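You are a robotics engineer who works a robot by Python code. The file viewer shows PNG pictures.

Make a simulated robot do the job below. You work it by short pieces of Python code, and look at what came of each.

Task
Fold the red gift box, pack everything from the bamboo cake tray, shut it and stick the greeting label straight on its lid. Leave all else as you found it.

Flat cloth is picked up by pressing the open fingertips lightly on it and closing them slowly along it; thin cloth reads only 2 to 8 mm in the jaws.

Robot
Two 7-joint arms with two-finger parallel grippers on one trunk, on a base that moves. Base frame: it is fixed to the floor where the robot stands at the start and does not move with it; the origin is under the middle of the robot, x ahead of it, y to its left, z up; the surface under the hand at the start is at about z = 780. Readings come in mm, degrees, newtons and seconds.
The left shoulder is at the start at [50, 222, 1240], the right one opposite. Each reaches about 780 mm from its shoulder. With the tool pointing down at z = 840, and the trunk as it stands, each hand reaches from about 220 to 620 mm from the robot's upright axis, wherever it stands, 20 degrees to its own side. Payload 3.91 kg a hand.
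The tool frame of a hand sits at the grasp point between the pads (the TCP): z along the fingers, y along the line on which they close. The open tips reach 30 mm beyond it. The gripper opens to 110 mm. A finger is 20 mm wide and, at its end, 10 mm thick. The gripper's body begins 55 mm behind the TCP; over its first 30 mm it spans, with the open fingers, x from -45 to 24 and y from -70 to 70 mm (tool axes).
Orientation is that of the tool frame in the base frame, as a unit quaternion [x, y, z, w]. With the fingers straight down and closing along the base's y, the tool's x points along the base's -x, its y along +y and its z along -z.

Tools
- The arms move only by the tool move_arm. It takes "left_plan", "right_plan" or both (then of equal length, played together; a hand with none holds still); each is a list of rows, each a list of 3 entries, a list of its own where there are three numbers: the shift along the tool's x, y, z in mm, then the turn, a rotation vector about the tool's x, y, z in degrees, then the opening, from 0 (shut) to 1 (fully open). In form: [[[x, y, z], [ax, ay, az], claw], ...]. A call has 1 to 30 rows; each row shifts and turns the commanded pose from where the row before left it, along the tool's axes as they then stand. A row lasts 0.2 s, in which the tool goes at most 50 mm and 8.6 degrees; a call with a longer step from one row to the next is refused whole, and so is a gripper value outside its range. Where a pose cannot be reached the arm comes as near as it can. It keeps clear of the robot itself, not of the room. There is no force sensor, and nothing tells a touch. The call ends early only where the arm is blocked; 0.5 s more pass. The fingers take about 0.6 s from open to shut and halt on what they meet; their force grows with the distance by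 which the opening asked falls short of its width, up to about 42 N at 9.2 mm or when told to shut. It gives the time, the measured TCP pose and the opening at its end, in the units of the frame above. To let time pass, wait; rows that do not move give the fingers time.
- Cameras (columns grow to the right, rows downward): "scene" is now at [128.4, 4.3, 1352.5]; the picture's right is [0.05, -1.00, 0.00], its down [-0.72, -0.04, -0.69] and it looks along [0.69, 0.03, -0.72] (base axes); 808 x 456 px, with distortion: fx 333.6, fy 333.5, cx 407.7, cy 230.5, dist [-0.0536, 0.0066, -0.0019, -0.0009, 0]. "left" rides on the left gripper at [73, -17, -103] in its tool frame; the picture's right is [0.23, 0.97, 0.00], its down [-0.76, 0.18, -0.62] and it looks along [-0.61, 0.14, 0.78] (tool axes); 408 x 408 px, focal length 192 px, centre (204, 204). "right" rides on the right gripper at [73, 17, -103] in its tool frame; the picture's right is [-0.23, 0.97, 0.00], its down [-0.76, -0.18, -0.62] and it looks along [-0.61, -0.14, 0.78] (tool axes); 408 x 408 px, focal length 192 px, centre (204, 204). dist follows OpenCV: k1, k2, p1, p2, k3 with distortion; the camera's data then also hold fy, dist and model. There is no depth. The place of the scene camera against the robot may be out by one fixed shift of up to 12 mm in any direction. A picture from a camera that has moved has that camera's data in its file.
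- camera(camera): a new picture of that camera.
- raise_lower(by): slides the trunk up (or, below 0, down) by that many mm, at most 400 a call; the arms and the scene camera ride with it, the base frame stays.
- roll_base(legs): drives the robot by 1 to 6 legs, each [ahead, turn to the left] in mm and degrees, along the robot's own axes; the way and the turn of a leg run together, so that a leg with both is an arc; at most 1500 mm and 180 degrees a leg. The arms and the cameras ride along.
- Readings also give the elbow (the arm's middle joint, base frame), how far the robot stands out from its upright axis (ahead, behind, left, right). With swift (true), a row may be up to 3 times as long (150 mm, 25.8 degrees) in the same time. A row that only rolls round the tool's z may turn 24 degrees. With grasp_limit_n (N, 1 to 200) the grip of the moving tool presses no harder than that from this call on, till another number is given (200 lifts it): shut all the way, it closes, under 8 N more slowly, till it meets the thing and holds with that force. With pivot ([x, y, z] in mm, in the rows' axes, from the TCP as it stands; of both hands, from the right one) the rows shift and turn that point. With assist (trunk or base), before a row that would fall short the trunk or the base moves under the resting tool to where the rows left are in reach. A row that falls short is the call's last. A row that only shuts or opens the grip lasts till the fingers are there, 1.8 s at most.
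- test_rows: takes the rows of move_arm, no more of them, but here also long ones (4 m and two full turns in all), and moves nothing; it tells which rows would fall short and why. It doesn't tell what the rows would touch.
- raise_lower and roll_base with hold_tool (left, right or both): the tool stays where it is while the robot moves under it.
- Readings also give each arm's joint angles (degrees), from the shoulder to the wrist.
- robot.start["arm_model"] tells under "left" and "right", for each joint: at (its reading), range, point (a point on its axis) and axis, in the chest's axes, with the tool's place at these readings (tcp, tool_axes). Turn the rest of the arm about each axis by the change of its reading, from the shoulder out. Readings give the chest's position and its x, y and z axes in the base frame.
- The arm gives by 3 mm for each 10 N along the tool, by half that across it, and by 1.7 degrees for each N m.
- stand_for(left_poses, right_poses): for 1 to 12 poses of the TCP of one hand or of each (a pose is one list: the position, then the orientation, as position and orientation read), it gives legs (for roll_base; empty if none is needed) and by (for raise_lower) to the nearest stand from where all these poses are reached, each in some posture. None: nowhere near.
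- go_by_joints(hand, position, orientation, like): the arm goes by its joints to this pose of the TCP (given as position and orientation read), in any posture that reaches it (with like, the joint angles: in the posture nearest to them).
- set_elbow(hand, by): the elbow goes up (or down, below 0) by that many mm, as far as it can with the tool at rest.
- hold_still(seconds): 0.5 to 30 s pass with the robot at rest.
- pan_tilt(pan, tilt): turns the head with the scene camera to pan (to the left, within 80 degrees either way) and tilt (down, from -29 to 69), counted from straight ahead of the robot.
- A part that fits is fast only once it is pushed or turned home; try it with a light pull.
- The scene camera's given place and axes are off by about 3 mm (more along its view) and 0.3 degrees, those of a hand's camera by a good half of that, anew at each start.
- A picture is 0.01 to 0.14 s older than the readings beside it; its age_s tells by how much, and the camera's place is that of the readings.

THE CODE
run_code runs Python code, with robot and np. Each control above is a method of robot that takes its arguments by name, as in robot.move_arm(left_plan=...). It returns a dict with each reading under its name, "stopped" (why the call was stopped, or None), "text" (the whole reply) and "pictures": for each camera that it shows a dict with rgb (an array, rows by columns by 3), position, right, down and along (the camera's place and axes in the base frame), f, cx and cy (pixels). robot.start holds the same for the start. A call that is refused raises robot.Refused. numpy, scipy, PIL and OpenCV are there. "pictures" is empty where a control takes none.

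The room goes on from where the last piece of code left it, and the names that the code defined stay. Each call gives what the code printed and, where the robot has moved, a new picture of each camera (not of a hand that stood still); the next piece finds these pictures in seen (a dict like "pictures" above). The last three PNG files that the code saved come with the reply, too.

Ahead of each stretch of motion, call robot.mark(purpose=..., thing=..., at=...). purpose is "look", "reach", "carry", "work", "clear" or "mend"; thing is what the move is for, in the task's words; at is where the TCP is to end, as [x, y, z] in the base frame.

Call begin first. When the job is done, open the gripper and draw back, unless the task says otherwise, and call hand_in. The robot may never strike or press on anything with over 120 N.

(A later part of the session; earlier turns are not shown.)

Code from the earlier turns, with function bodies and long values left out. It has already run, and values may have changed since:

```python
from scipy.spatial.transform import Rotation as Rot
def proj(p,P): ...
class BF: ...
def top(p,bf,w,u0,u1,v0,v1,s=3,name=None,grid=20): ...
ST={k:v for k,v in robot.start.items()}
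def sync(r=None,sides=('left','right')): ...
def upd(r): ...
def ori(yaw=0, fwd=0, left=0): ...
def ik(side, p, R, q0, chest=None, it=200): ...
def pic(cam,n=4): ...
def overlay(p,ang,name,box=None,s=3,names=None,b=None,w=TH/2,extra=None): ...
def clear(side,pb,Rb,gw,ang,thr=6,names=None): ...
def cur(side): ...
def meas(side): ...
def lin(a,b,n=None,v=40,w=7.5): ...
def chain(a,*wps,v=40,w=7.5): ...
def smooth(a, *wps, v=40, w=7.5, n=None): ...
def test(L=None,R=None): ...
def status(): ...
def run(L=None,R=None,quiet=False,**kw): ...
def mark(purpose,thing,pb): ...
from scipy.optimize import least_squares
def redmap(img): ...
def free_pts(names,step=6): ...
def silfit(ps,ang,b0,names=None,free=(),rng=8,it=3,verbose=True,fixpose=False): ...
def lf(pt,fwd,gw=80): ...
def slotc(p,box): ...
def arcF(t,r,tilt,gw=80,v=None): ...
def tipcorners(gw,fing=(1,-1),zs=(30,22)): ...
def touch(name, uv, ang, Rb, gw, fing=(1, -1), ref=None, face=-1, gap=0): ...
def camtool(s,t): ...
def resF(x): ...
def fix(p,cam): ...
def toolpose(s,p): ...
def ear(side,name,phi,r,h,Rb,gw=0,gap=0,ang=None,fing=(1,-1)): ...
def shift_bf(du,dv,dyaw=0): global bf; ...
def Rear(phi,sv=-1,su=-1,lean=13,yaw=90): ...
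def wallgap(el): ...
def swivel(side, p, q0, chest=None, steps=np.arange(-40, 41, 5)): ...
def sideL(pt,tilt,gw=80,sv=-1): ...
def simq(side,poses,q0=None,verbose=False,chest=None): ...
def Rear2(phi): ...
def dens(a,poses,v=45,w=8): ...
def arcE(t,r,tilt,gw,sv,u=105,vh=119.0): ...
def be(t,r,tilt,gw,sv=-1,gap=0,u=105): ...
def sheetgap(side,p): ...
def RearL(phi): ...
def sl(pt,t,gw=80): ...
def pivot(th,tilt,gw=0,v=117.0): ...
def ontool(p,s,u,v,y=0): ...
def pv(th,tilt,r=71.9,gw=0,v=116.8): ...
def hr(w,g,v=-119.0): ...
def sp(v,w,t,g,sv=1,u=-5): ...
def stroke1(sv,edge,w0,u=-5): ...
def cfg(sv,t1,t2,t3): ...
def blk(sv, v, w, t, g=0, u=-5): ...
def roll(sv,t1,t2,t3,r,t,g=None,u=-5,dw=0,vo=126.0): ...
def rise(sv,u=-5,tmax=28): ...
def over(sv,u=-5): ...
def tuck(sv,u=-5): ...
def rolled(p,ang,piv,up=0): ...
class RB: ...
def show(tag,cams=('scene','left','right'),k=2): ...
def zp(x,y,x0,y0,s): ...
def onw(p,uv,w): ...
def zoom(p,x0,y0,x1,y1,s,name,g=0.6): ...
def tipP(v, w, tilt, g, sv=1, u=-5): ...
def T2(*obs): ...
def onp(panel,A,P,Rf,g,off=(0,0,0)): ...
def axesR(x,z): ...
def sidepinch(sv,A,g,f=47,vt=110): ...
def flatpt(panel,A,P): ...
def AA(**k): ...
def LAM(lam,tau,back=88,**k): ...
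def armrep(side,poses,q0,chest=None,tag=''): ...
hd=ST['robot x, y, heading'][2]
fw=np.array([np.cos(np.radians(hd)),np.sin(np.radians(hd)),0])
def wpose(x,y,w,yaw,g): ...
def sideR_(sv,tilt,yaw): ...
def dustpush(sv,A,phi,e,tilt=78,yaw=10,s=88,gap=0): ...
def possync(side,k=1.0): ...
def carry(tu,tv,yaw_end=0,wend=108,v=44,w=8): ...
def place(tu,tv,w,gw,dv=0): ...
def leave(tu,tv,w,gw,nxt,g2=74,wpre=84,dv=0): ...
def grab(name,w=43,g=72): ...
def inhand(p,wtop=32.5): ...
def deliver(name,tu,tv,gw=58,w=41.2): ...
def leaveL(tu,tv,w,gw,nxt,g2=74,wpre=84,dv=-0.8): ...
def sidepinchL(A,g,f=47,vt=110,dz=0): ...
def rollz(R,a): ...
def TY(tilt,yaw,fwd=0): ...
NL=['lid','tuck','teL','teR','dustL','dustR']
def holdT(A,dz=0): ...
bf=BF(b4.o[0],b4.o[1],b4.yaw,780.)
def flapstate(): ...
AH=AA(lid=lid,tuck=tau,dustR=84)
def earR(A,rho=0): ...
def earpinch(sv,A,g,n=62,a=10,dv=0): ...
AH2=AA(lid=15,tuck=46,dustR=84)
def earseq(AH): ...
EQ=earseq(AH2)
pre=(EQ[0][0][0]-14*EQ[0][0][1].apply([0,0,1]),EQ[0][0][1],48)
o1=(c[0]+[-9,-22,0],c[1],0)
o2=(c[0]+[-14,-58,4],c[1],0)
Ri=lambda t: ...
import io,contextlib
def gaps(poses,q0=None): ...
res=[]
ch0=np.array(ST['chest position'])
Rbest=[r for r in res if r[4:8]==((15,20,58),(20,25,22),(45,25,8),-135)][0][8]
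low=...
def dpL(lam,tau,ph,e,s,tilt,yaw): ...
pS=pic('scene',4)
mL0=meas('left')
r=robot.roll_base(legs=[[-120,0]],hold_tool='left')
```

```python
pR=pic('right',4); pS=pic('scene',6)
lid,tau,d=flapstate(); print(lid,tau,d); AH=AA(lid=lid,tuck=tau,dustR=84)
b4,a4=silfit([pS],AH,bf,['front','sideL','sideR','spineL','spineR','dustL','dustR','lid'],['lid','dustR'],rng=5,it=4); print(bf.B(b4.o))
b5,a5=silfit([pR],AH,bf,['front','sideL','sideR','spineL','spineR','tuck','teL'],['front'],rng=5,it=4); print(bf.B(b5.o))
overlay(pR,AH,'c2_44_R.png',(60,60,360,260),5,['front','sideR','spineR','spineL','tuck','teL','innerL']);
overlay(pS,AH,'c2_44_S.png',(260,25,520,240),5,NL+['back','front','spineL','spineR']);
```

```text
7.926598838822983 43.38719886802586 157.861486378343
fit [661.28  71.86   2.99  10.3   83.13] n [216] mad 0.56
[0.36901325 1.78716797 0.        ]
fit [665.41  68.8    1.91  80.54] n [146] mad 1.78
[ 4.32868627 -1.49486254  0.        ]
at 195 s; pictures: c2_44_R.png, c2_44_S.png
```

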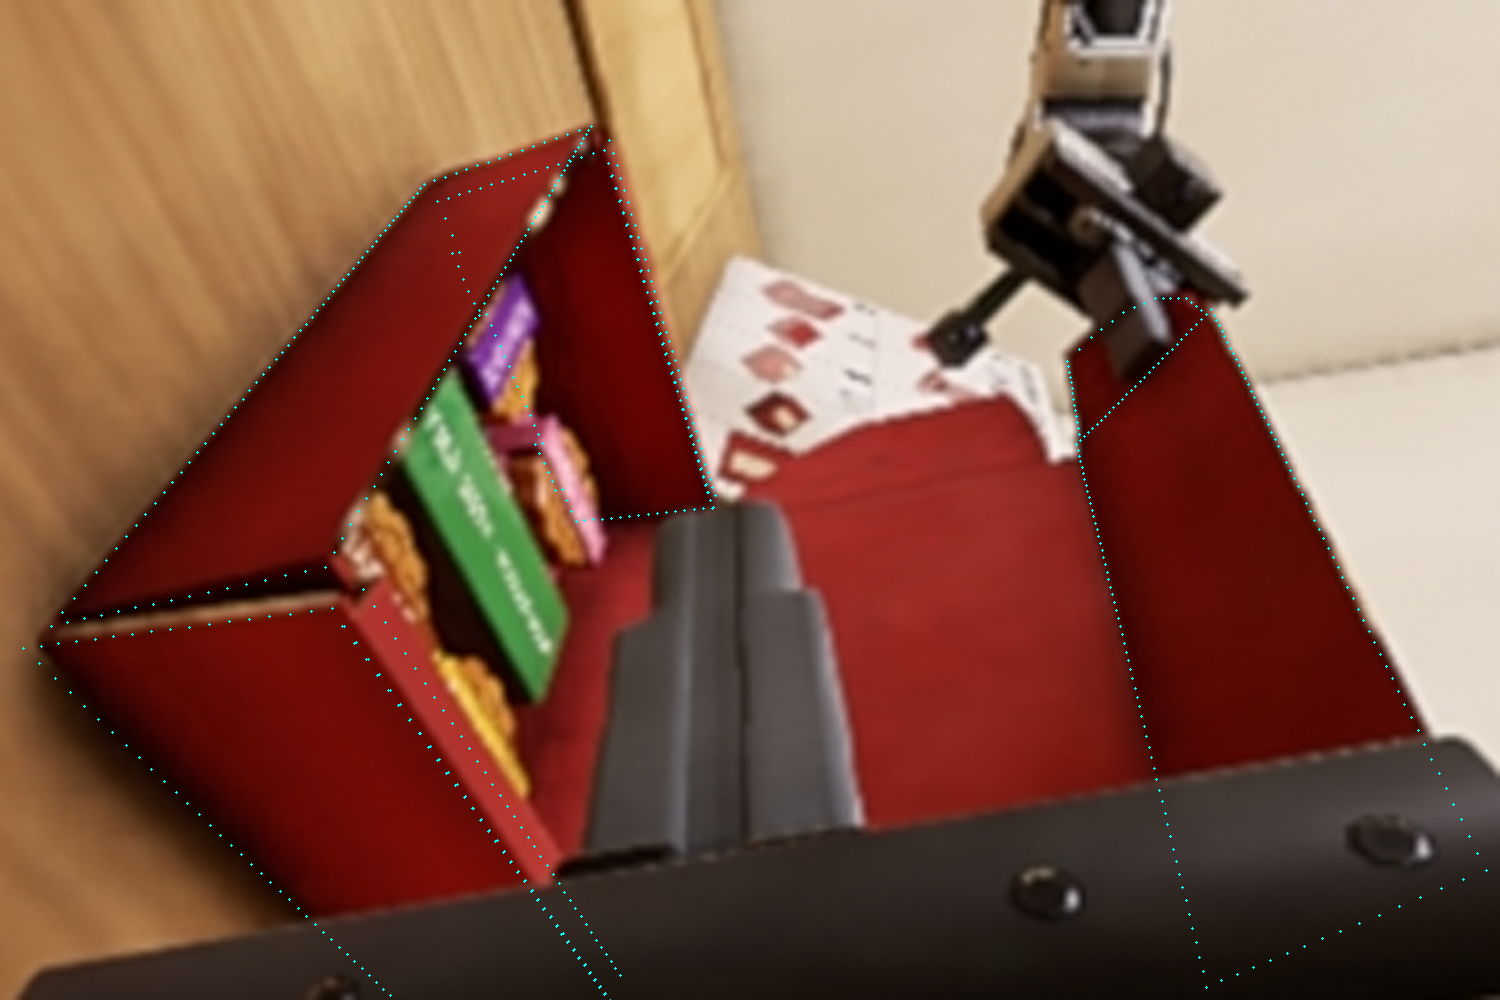

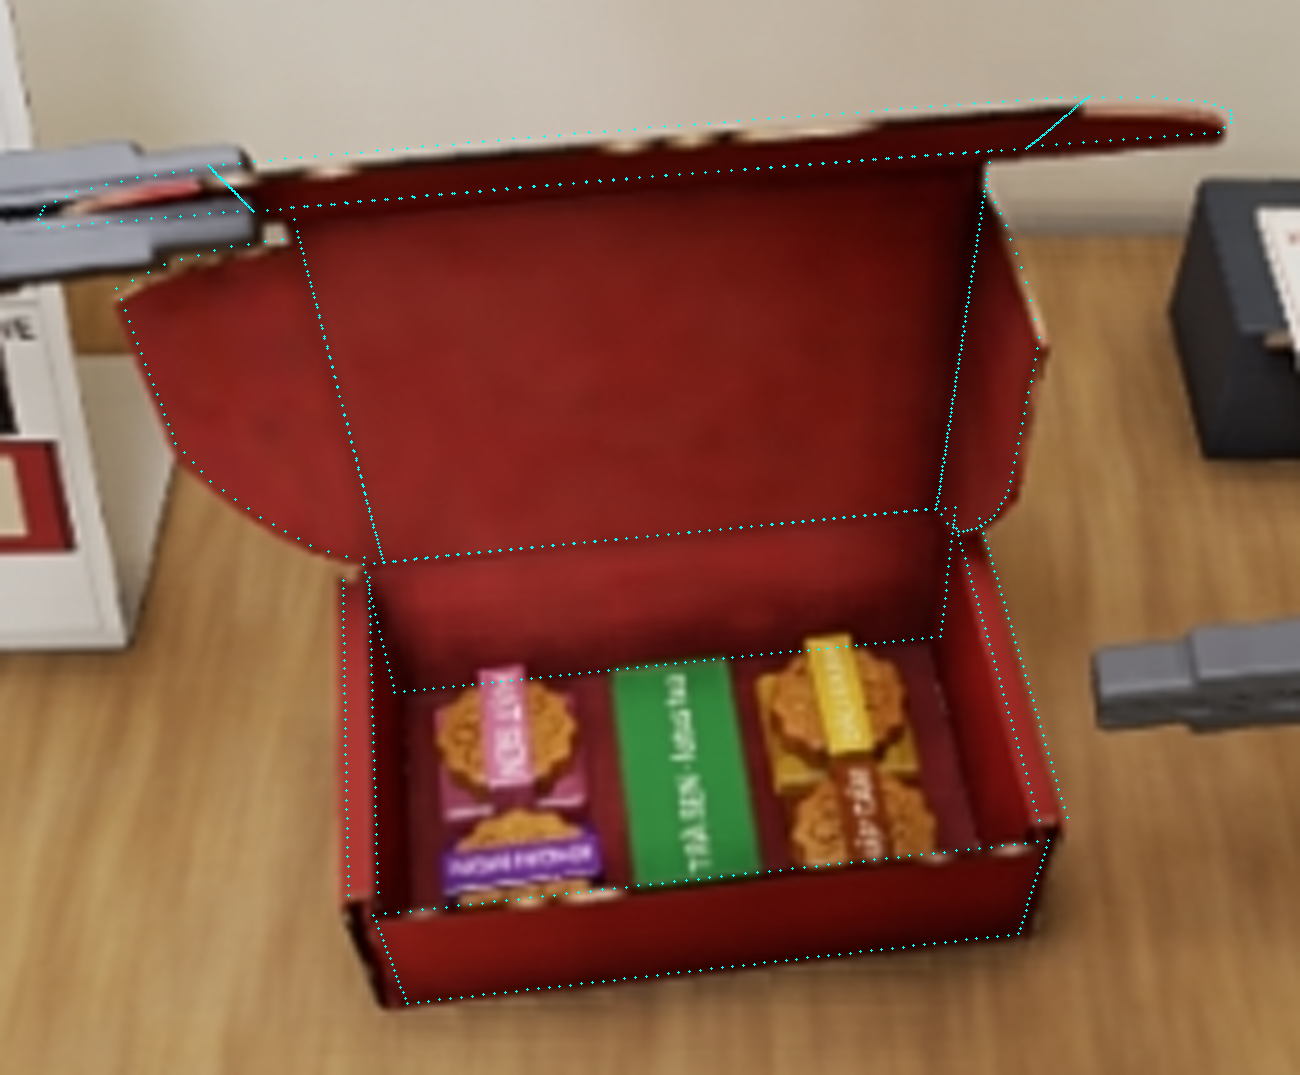

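```python
shift_bf(0,2.0,-0.1); R0=ori(0,0,0)
EQ=earseq(AH2); pre=(EQ[0][0][0]-16*EQ[0][0][1].apply([0,0,1]),EQ[0][0][1],48)
c=cur('right'); rv=(c[1].inv()*pre[1]).as_rotvec(); Ri=lambda t:c[1]*Rot.from_rotvec(rv*t)
Rq=smooth(c,(np.array([-70,-145,220.]),Ri(0.38),25),(np.array([-42,-138,298.]),Ri(0.76),48),pre,v=38,w=8.0)
o=simq('right',Rq); bad=[(i,x) for i,p in enumerate(Rq) for x in clear('right',*p,AH2,11) if i<len(Rq)-1]; print(bad)
cL=cur('left'); Lp=lin(cL,holdT(AH2,-0.5),6); Lp+=[Lp[-1]]*(len(Rq)-len(Lp))
if min(wallgap(x[3]) for x in o)>45 and all(x[1][2]>6 for x in bad) and 'every row' in test(Lp,Rq):
    mark('reach','red gift box: right tuck ear',pre[0])
    run(L=Lp,R=Rq); print('gap',wallgap(np.array(ST['right_elbow'])))
    pR=pic('right',4); pS=pic('scene',4); print(flapstate())
    overlay(pR,AH2,'c2_45_R.png',(40,0,368,260),4,NL+['spineR','front']);
    overlay(pS,AH2,'c2_45_S.png',(260,15,560,240),4,NL+['back','front','spineL','spineR']);
```

```text
right wallgap [88, 81, 76, 72, 69, 69, 70, 74, 79, 84, 91, 100, 110] maxerr 0.0 qmin [  25.   16.  -51.   70.   54. -111.  -18.] qmax [ 68.  23.  -7.  85.  95. -93.   1.] end [  68.   16.  -51.   79.   54. -108.  -18.]
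[(10, ('teR', 'f-1', 10.3)), (11, ('teR', 'f-1', 9.3))]
test 13 rows: every row is in reach
left meas [ 21.  142.3 248.9] err [2.4 2.  3.2] rot [-0.  -0.8  0.4] w 2.2 q [ 50.  45. -61.  65. -19.  67.  19.] elbow [ 396.  485. 1100.]
right meas [   1.3 -128.5  287.7] err [ 1.9  0.3 -1.4] rot [-0.2 -0.1  0.4] w 48.0 q [  75.   20.  -62.   79.   64. -102.  -14.] elbow [ 439. -248. 1171.]
clock 198.4 chest [134.9, 86.8, 1235.8]
gap 90.99607400000002
(np.float64(13.825908387086486), np.float64(47.9578835070391), np.float64(159.15543547922744))
at 198 s; pictures: scene, right, left, c2_45_R.png, c2_45_S.png
```

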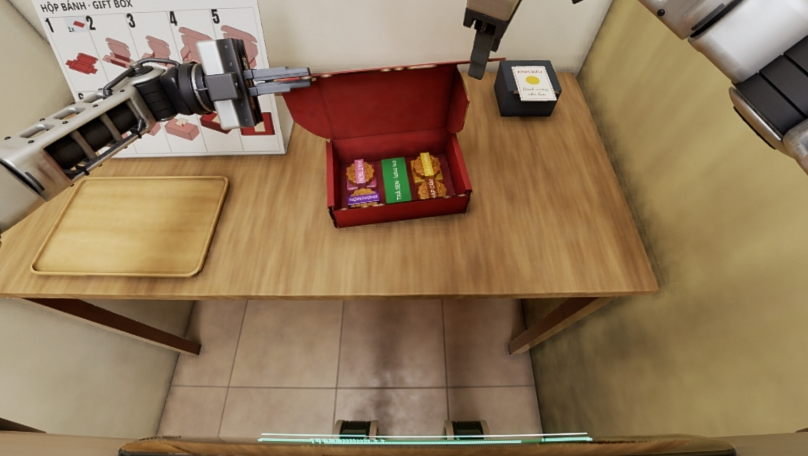

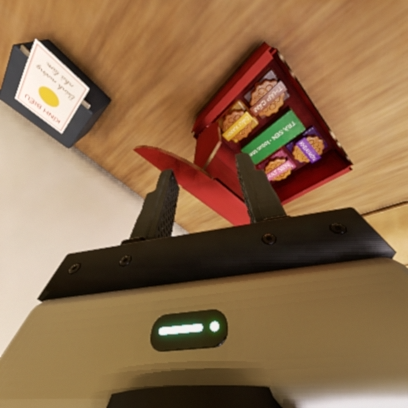

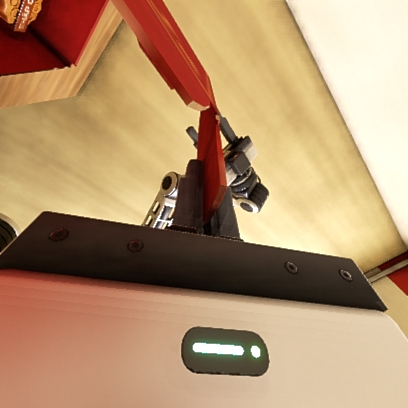

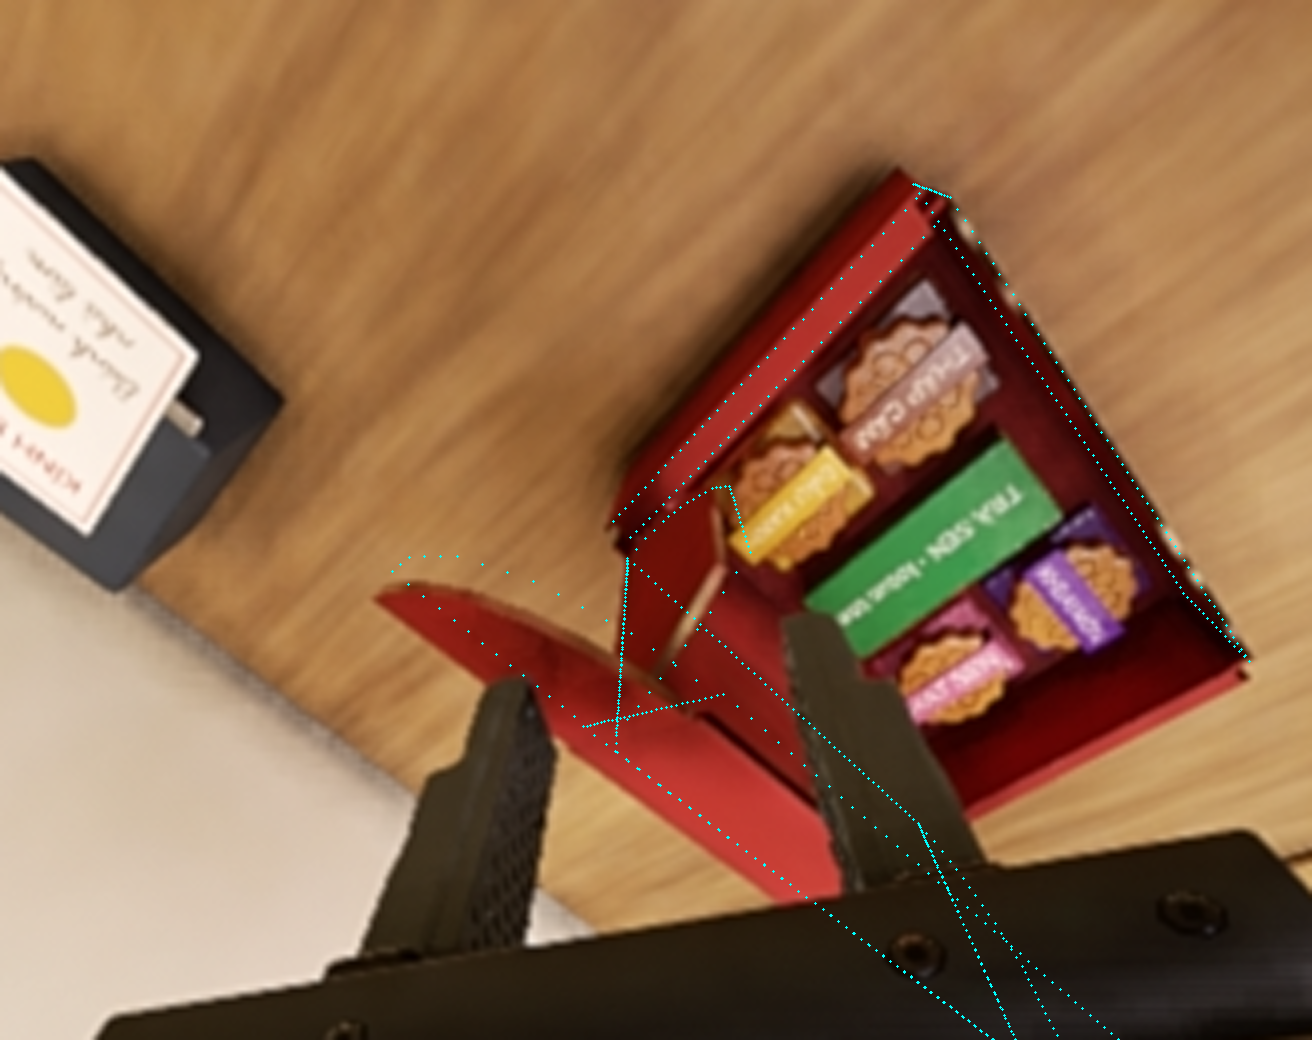

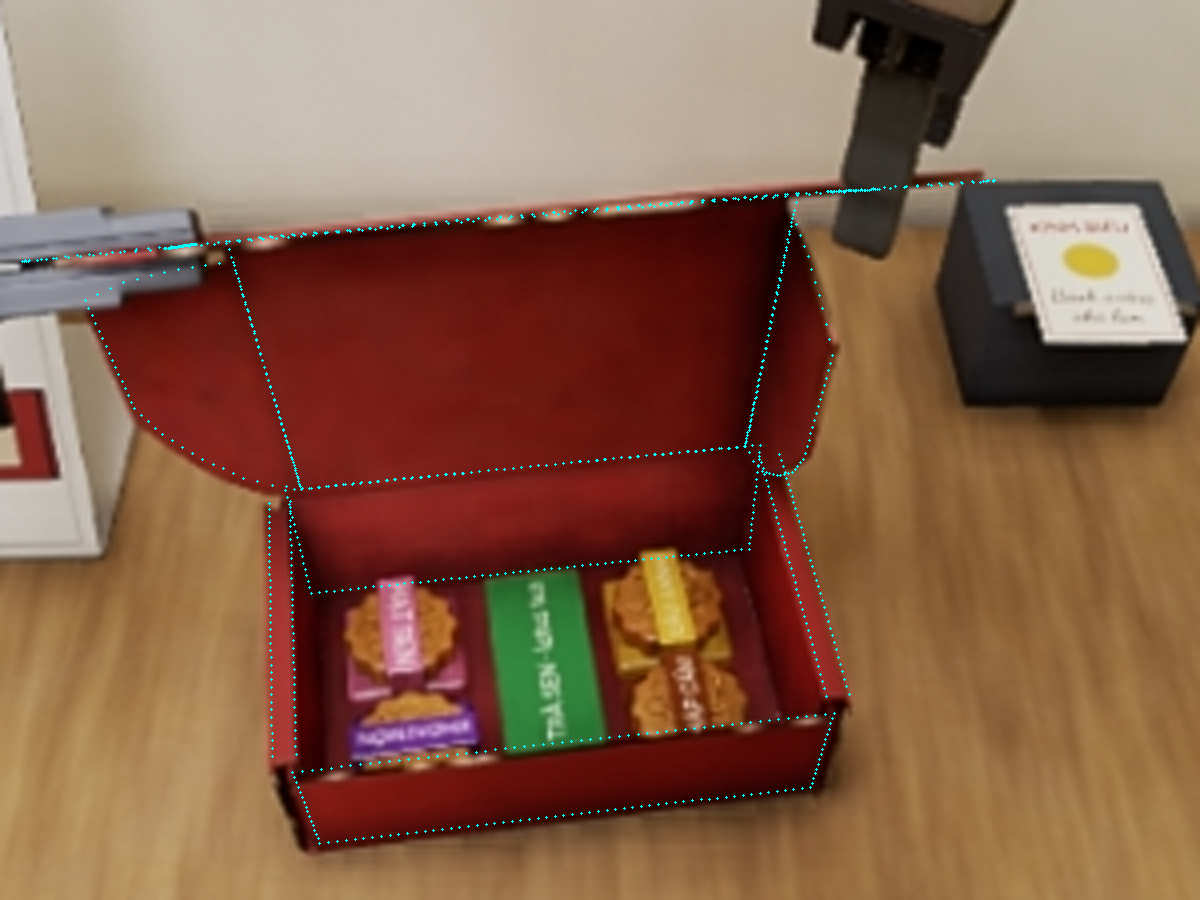

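```python
pL=pic('left',4)
NA2=['front','sideL','sideR','spineL','spineR','dustL','dustR','tuck','teR']
b4,a4=silfit([pS,pR],dict(AH2,lid=13,tuck=48),BF(*bf.W([-2,1,0])[:2],bf.yaw,780.),NA2,['lid','tuck'],rng=6,it=4); print(bf.B(b4.o))
b5,a5=silfit([pR],dict(AH2,**a4),b4,['teR','tuck'],['lid','tuck'],rng=6,it=4,fixpose=True)
A5=dict(AH2,**a5)
overlay(pR,A5,'c2_46_R.png',(100,20,360,240),5,NL+['spineR','front','sideR'],b=b4);
overlay(pS,A5,'c2_46_S.png',(260,15,560,240),4,NL+['back','front','spineL','spineR'],b=b4);
```

```text
fit [657.18  71.31   2.57  13.15  40.49] n [179, 121] mad 1.52
[-3.75706659 -0.54811686  0.        ]
fit [657.18  71.31   2.57  12.24  43.17] n [8] mad 0.16
at 198 s; pictures: c2_46_R.png, c2_46_S.png
```

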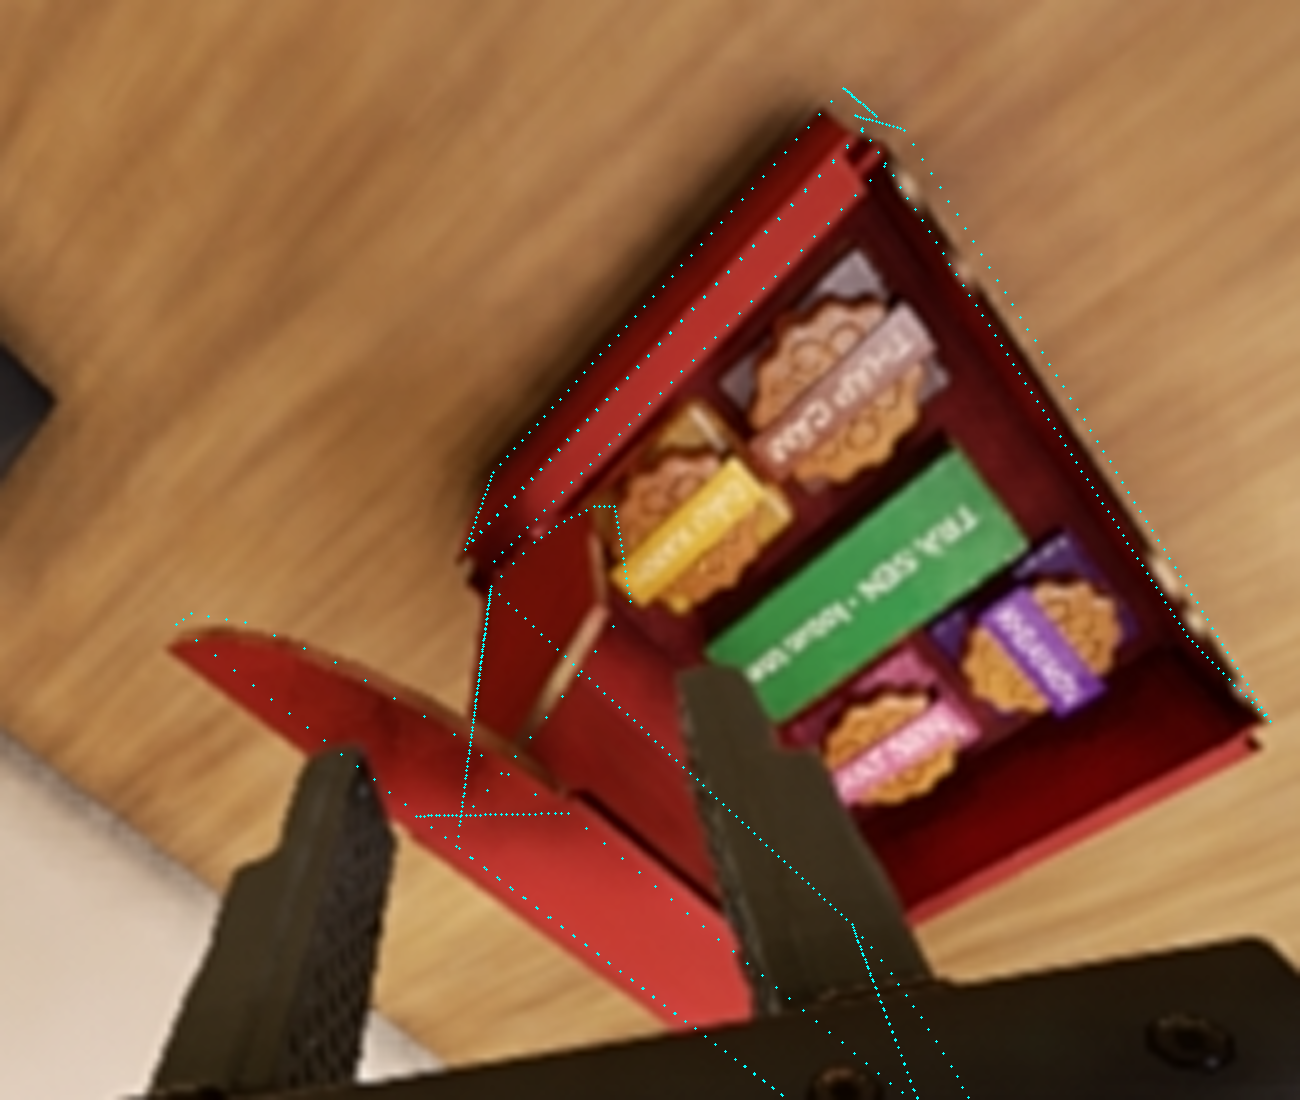

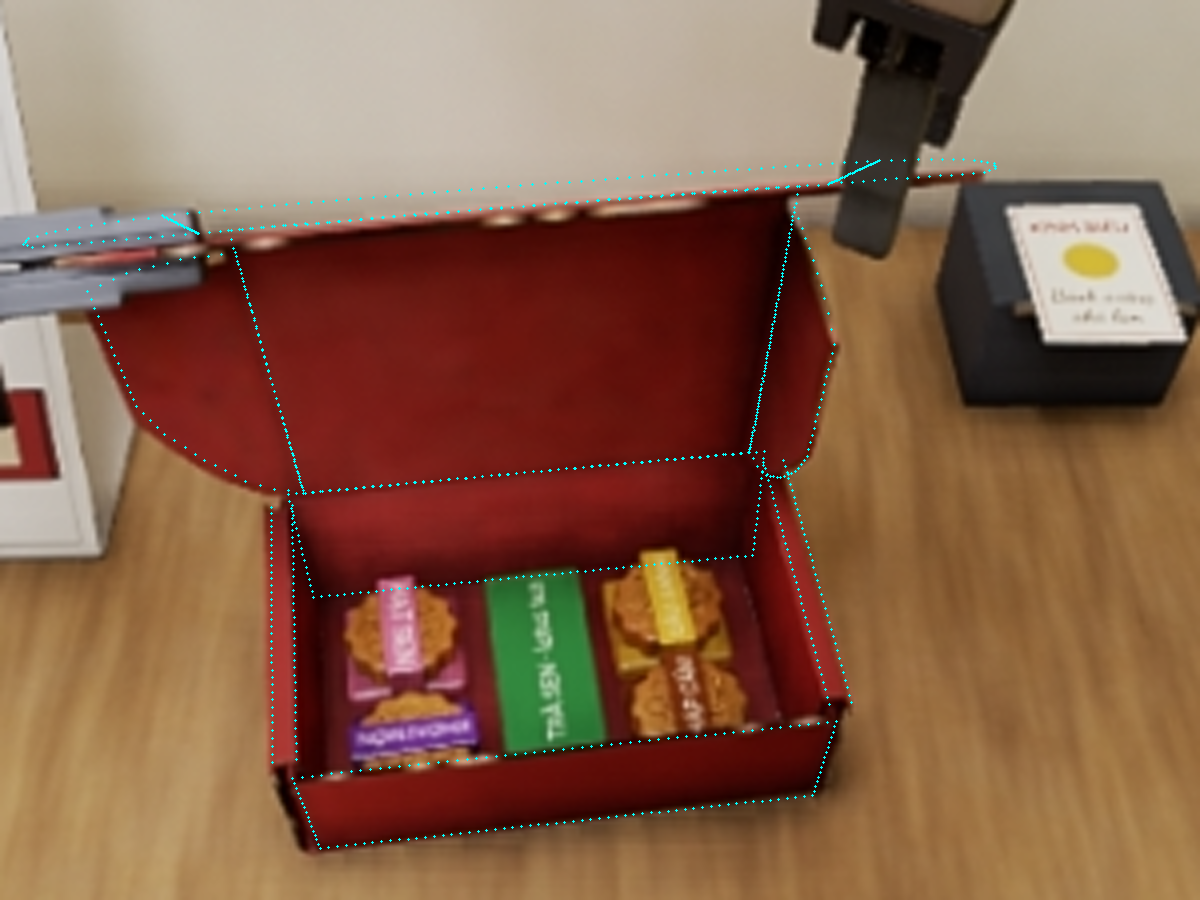

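```python
def ptfit(obs,A0,b0,free,pose=True,prior=None,verbose=True):
    # obs: (pic, panel, flat xyz, pixel)
    def mk(x):
        b=BF(*b0.W([x[0],x[1],0])[:2],b0.yaw+x[2],780.); A=dict(A0); A.update(dict(zip(free,x[3:]))); return b,A
    x0=np.array([0,0,0]+[A0[k] for k in free],float)
    def res(x):
        b,A=mk(x); r=[proj(p,b.W(flatpt(n,A,P)))-np.array(uv) for p,n,P,uv in obs]
        return np.r_[np.concatenate([np.ravel(a) for a in r]),x[:3]*(0.02 if pose else 100),(prior(A) if prior else [])]
    s=least_squares(res,x0); b,A=mk(s.x)
    if verbose: print(s.x.round(2),np.round(s.fun[:2*len(obs)].reshape(-1,2),1).tolist())
    return b,A
zR=lambda x,y: zp(x,y,100,20,5)
obs=[(pR,'teR',(306.8,-181,1.25),zR(167,648)),(pR,'tuck',(368,-120.5,1.25),zR(580,792)),(pR,'sideR',(-78,-124.4,0),zR(823,108)),(pR,'sideR',(-78,-194,0),zR(853,135)),(pR,'sideR',(78,-194,0),zR(460,560)),(pR,'sideL',(-78,194,0),zR(1262,745)),(pR,'dustR',(279,-169,1.25),zR(605,608))]
b6,A6=ptfit(obs,dict(AH2,dustR=83),bf,['lid','tuck','dustR'],prior=lambda A:[(A['lid']+A['tuck']+85.5-147)*2,(A['dustR']-83)*0.5])
overlay(pR,A6,'c2_47_R.png',(100,20,360,240),5,NL+['spineR','front','sideR'],b=b6);
```

```text
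[ 0.54  0.44  0.4  12.87 48.88 81.5 ] [[1.1, -0.5], [-0.9, 0.4], [-0.1, -1.1], [-0.3, -0.3], [-1.1, 0.7], [0.8, 1.5], [0.4, 0.1]]
at 198 s; pictures: c2_47_R.png
```

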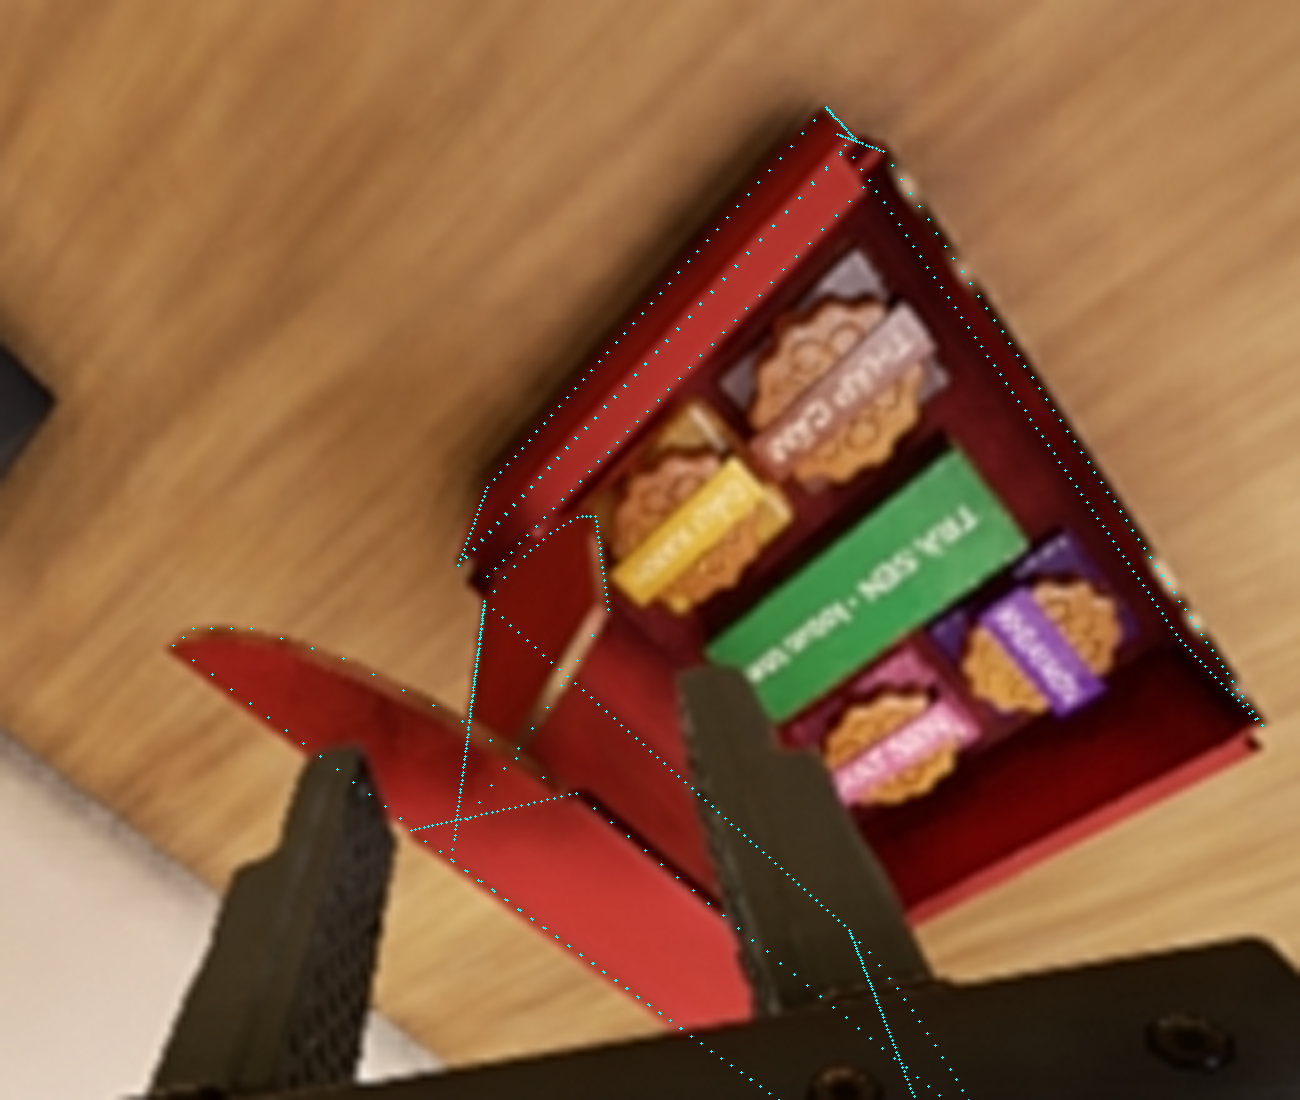

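```python
bf=b6; R0=ori(0,0,0); AH3=dict(A6); possync('right',1.0)
EQ=earseq(AH3); A=dict(AH3,teR=90)
pe0=earpinch(-1,A,16,n=63,a=4,dv=-3.5); pe=earpinch(-1,A,10,n=63,a=10,dv=-1.5); pe1=earpinch(-1,A,0,n=63,a=10)
Rq=[EQ[0][0]]+chain(EQ[0][0],*[p for p,_ in EQ[1:]],pe0,v=14,w=8)+[pe,pe1,pe1]
for p in Rq: print(p[0].round(),round(p[2]),clear('right',*p,A,5,['tuck','dustR','lid']))
simq('right',Rq); assert 'every row' in test(R=Rq)
mark('work','red gift box: fold and grip the right tuck ear',pe1[0])
run(R=Rq); print('gap',wallgap(np.array(ST['right_elbow'])))
pR=pic('right',4); pS=pic('scene',4); print(flapstate())
overlay(pR,A,'c2_48_R.png',(100,0,360,240),5,NL+['spineR','front','sideR']);
overlay(pS,A,'c2_48_S.png',(260,15,560,240),4,NL+['back','front','spineL','spineR']);
```

```text
[   7. -129.  274.] 48 []
[   1. -131.  265.] 46 []
[  -3. -132.  261.] 43 []
[  -7. -134.  256.] 40 []
[  -9. -131.  253.] 36 []
[ -12. -128.  250.] 32 []
[ -11. -124.  247.] 27 []
[ -10. -120.  245.] 22 []
[  -9. -119.  242.] 19 []
[  -7. -117.  238.] 16 [('tuck', 'F+1', 3.1)]
[  -6. -119.  232.] 10 [('tuck', 'F+1', 3.1), ('tuck', 'F-1', 4.3)]
[  -6. -120.  232.] 0 [('tuck', 'F+1', 3.1), ('tuck', 'F-1', 3.1)]
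[  -6. -120.  232.] 0 [('tuck', 'F+1', 3.1), ('tuck', 'F-1', 3.1)]
right wallgap [94, 89, 86, 83, 84, 86, 91, 96, 99, 102, 101, 100, 100] maxerr 0.1 qmin [  64.   18.  -62.   77.   53. -101.  -15.] qmax [ 74.  22. -57.  83.  62. -99.  41.] end [  64.   18.  -57.   81.   53. -100.   41.]
test 13 rows: every row is in reach
left meas [ 21.3 142.2 249. ] err [2.3 2.4 3.3] rot [ 0.  -1.5  0.6] w 2.5 q [ 50.  45. -61.  65. -19.  67.  18.] elbow [ 396.  485. 1100.]
right meas [  -5.7 -120.2  235.6] err [0.3 0.3 3.2] rot [ 0.  -0.6 -0. ] w 2.0 q [  64.   18.  -57.   81.   54. -100.   41.] elbow [ 422. -241. 1119.]
clock 201.0 chest [134.8, 87.2, 1234.9]
gap 97.15185200000002
(np.float64(13.601766594255523), np.float64(48.851524947996964), np.float64(159.57716983930464))
at 201 s; pictures: scene, right, c2_48_R.png, c2_48_S.png
```

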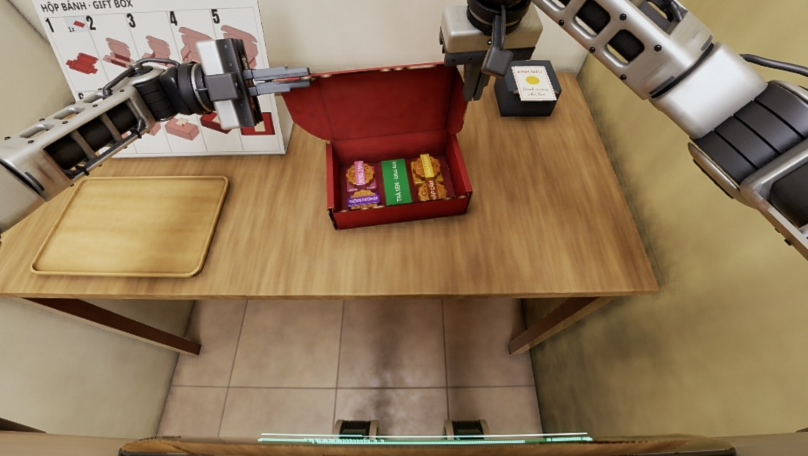

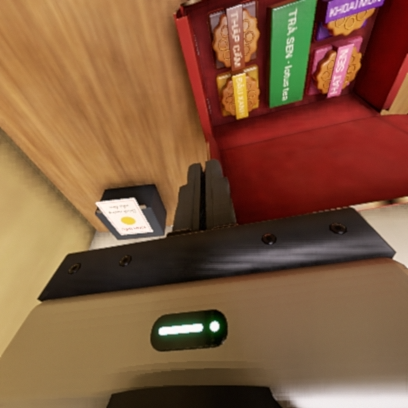

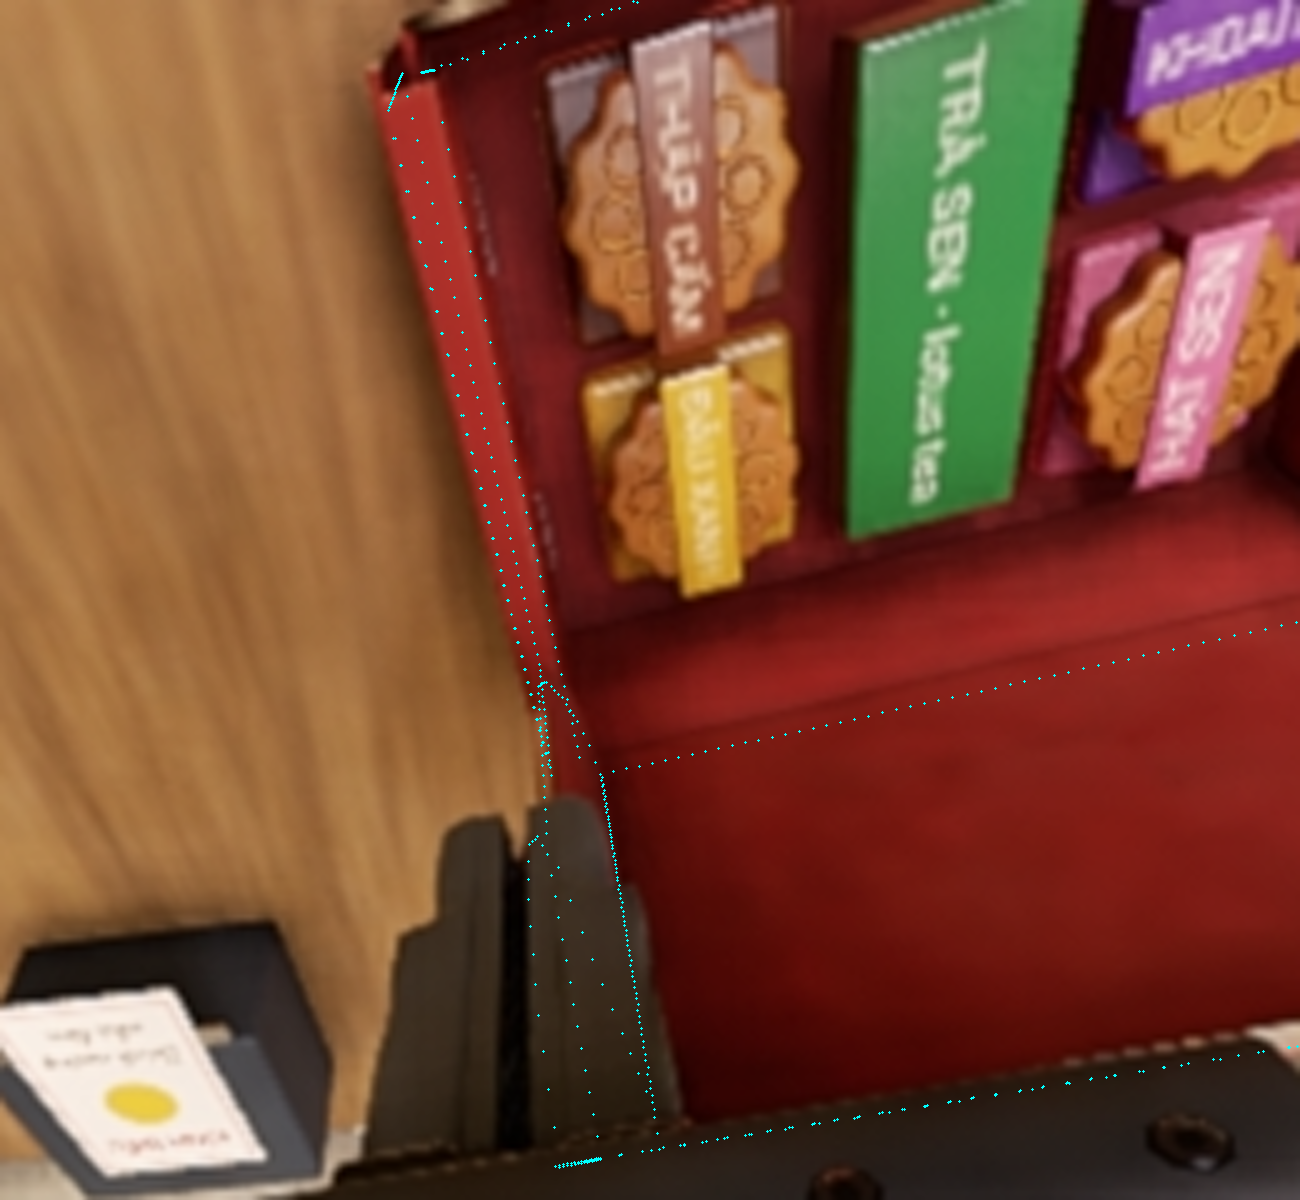

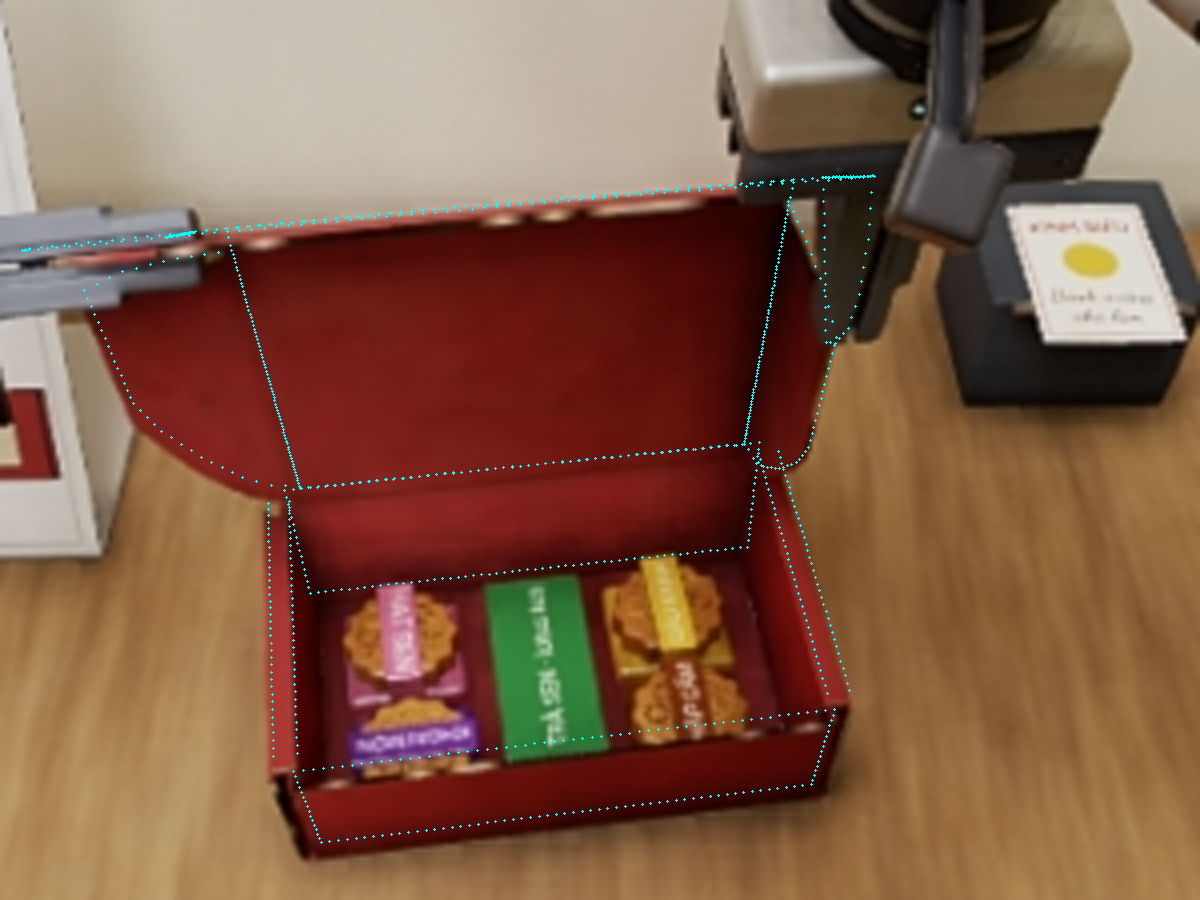

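```python
pL=pic('left',6); pR=pic('right',8); pS=pic('scene',6)
zoom(pR,160,120,260,240,9,'c2_49_Rz.png',0.45); zoom(pL,160,80,280,200,8,'c2_49_Lz.png',0.6)
b4,a4=silfit([pS],dict(A,lid=11),BF(*bf.W([-7,0,0])[:2],bf.yaw,780.),['front','sideL','sideR','spineL','spineR','dustL'],['lid'],rng=5,it=4); print(bf.B(b4.o))
top(pR,bf,71,-110,90,-150,140,4,'c2_49_top.png',20);
```

```text
fit [655.02  73.63   3.52  13.56] n [177] mad 0.56
[-6.3114308   1.48744137  0.        ]
at 201 s; pictures: c2_49_Rz.png, c2_49_Lz.png, c2_49_top.png
```

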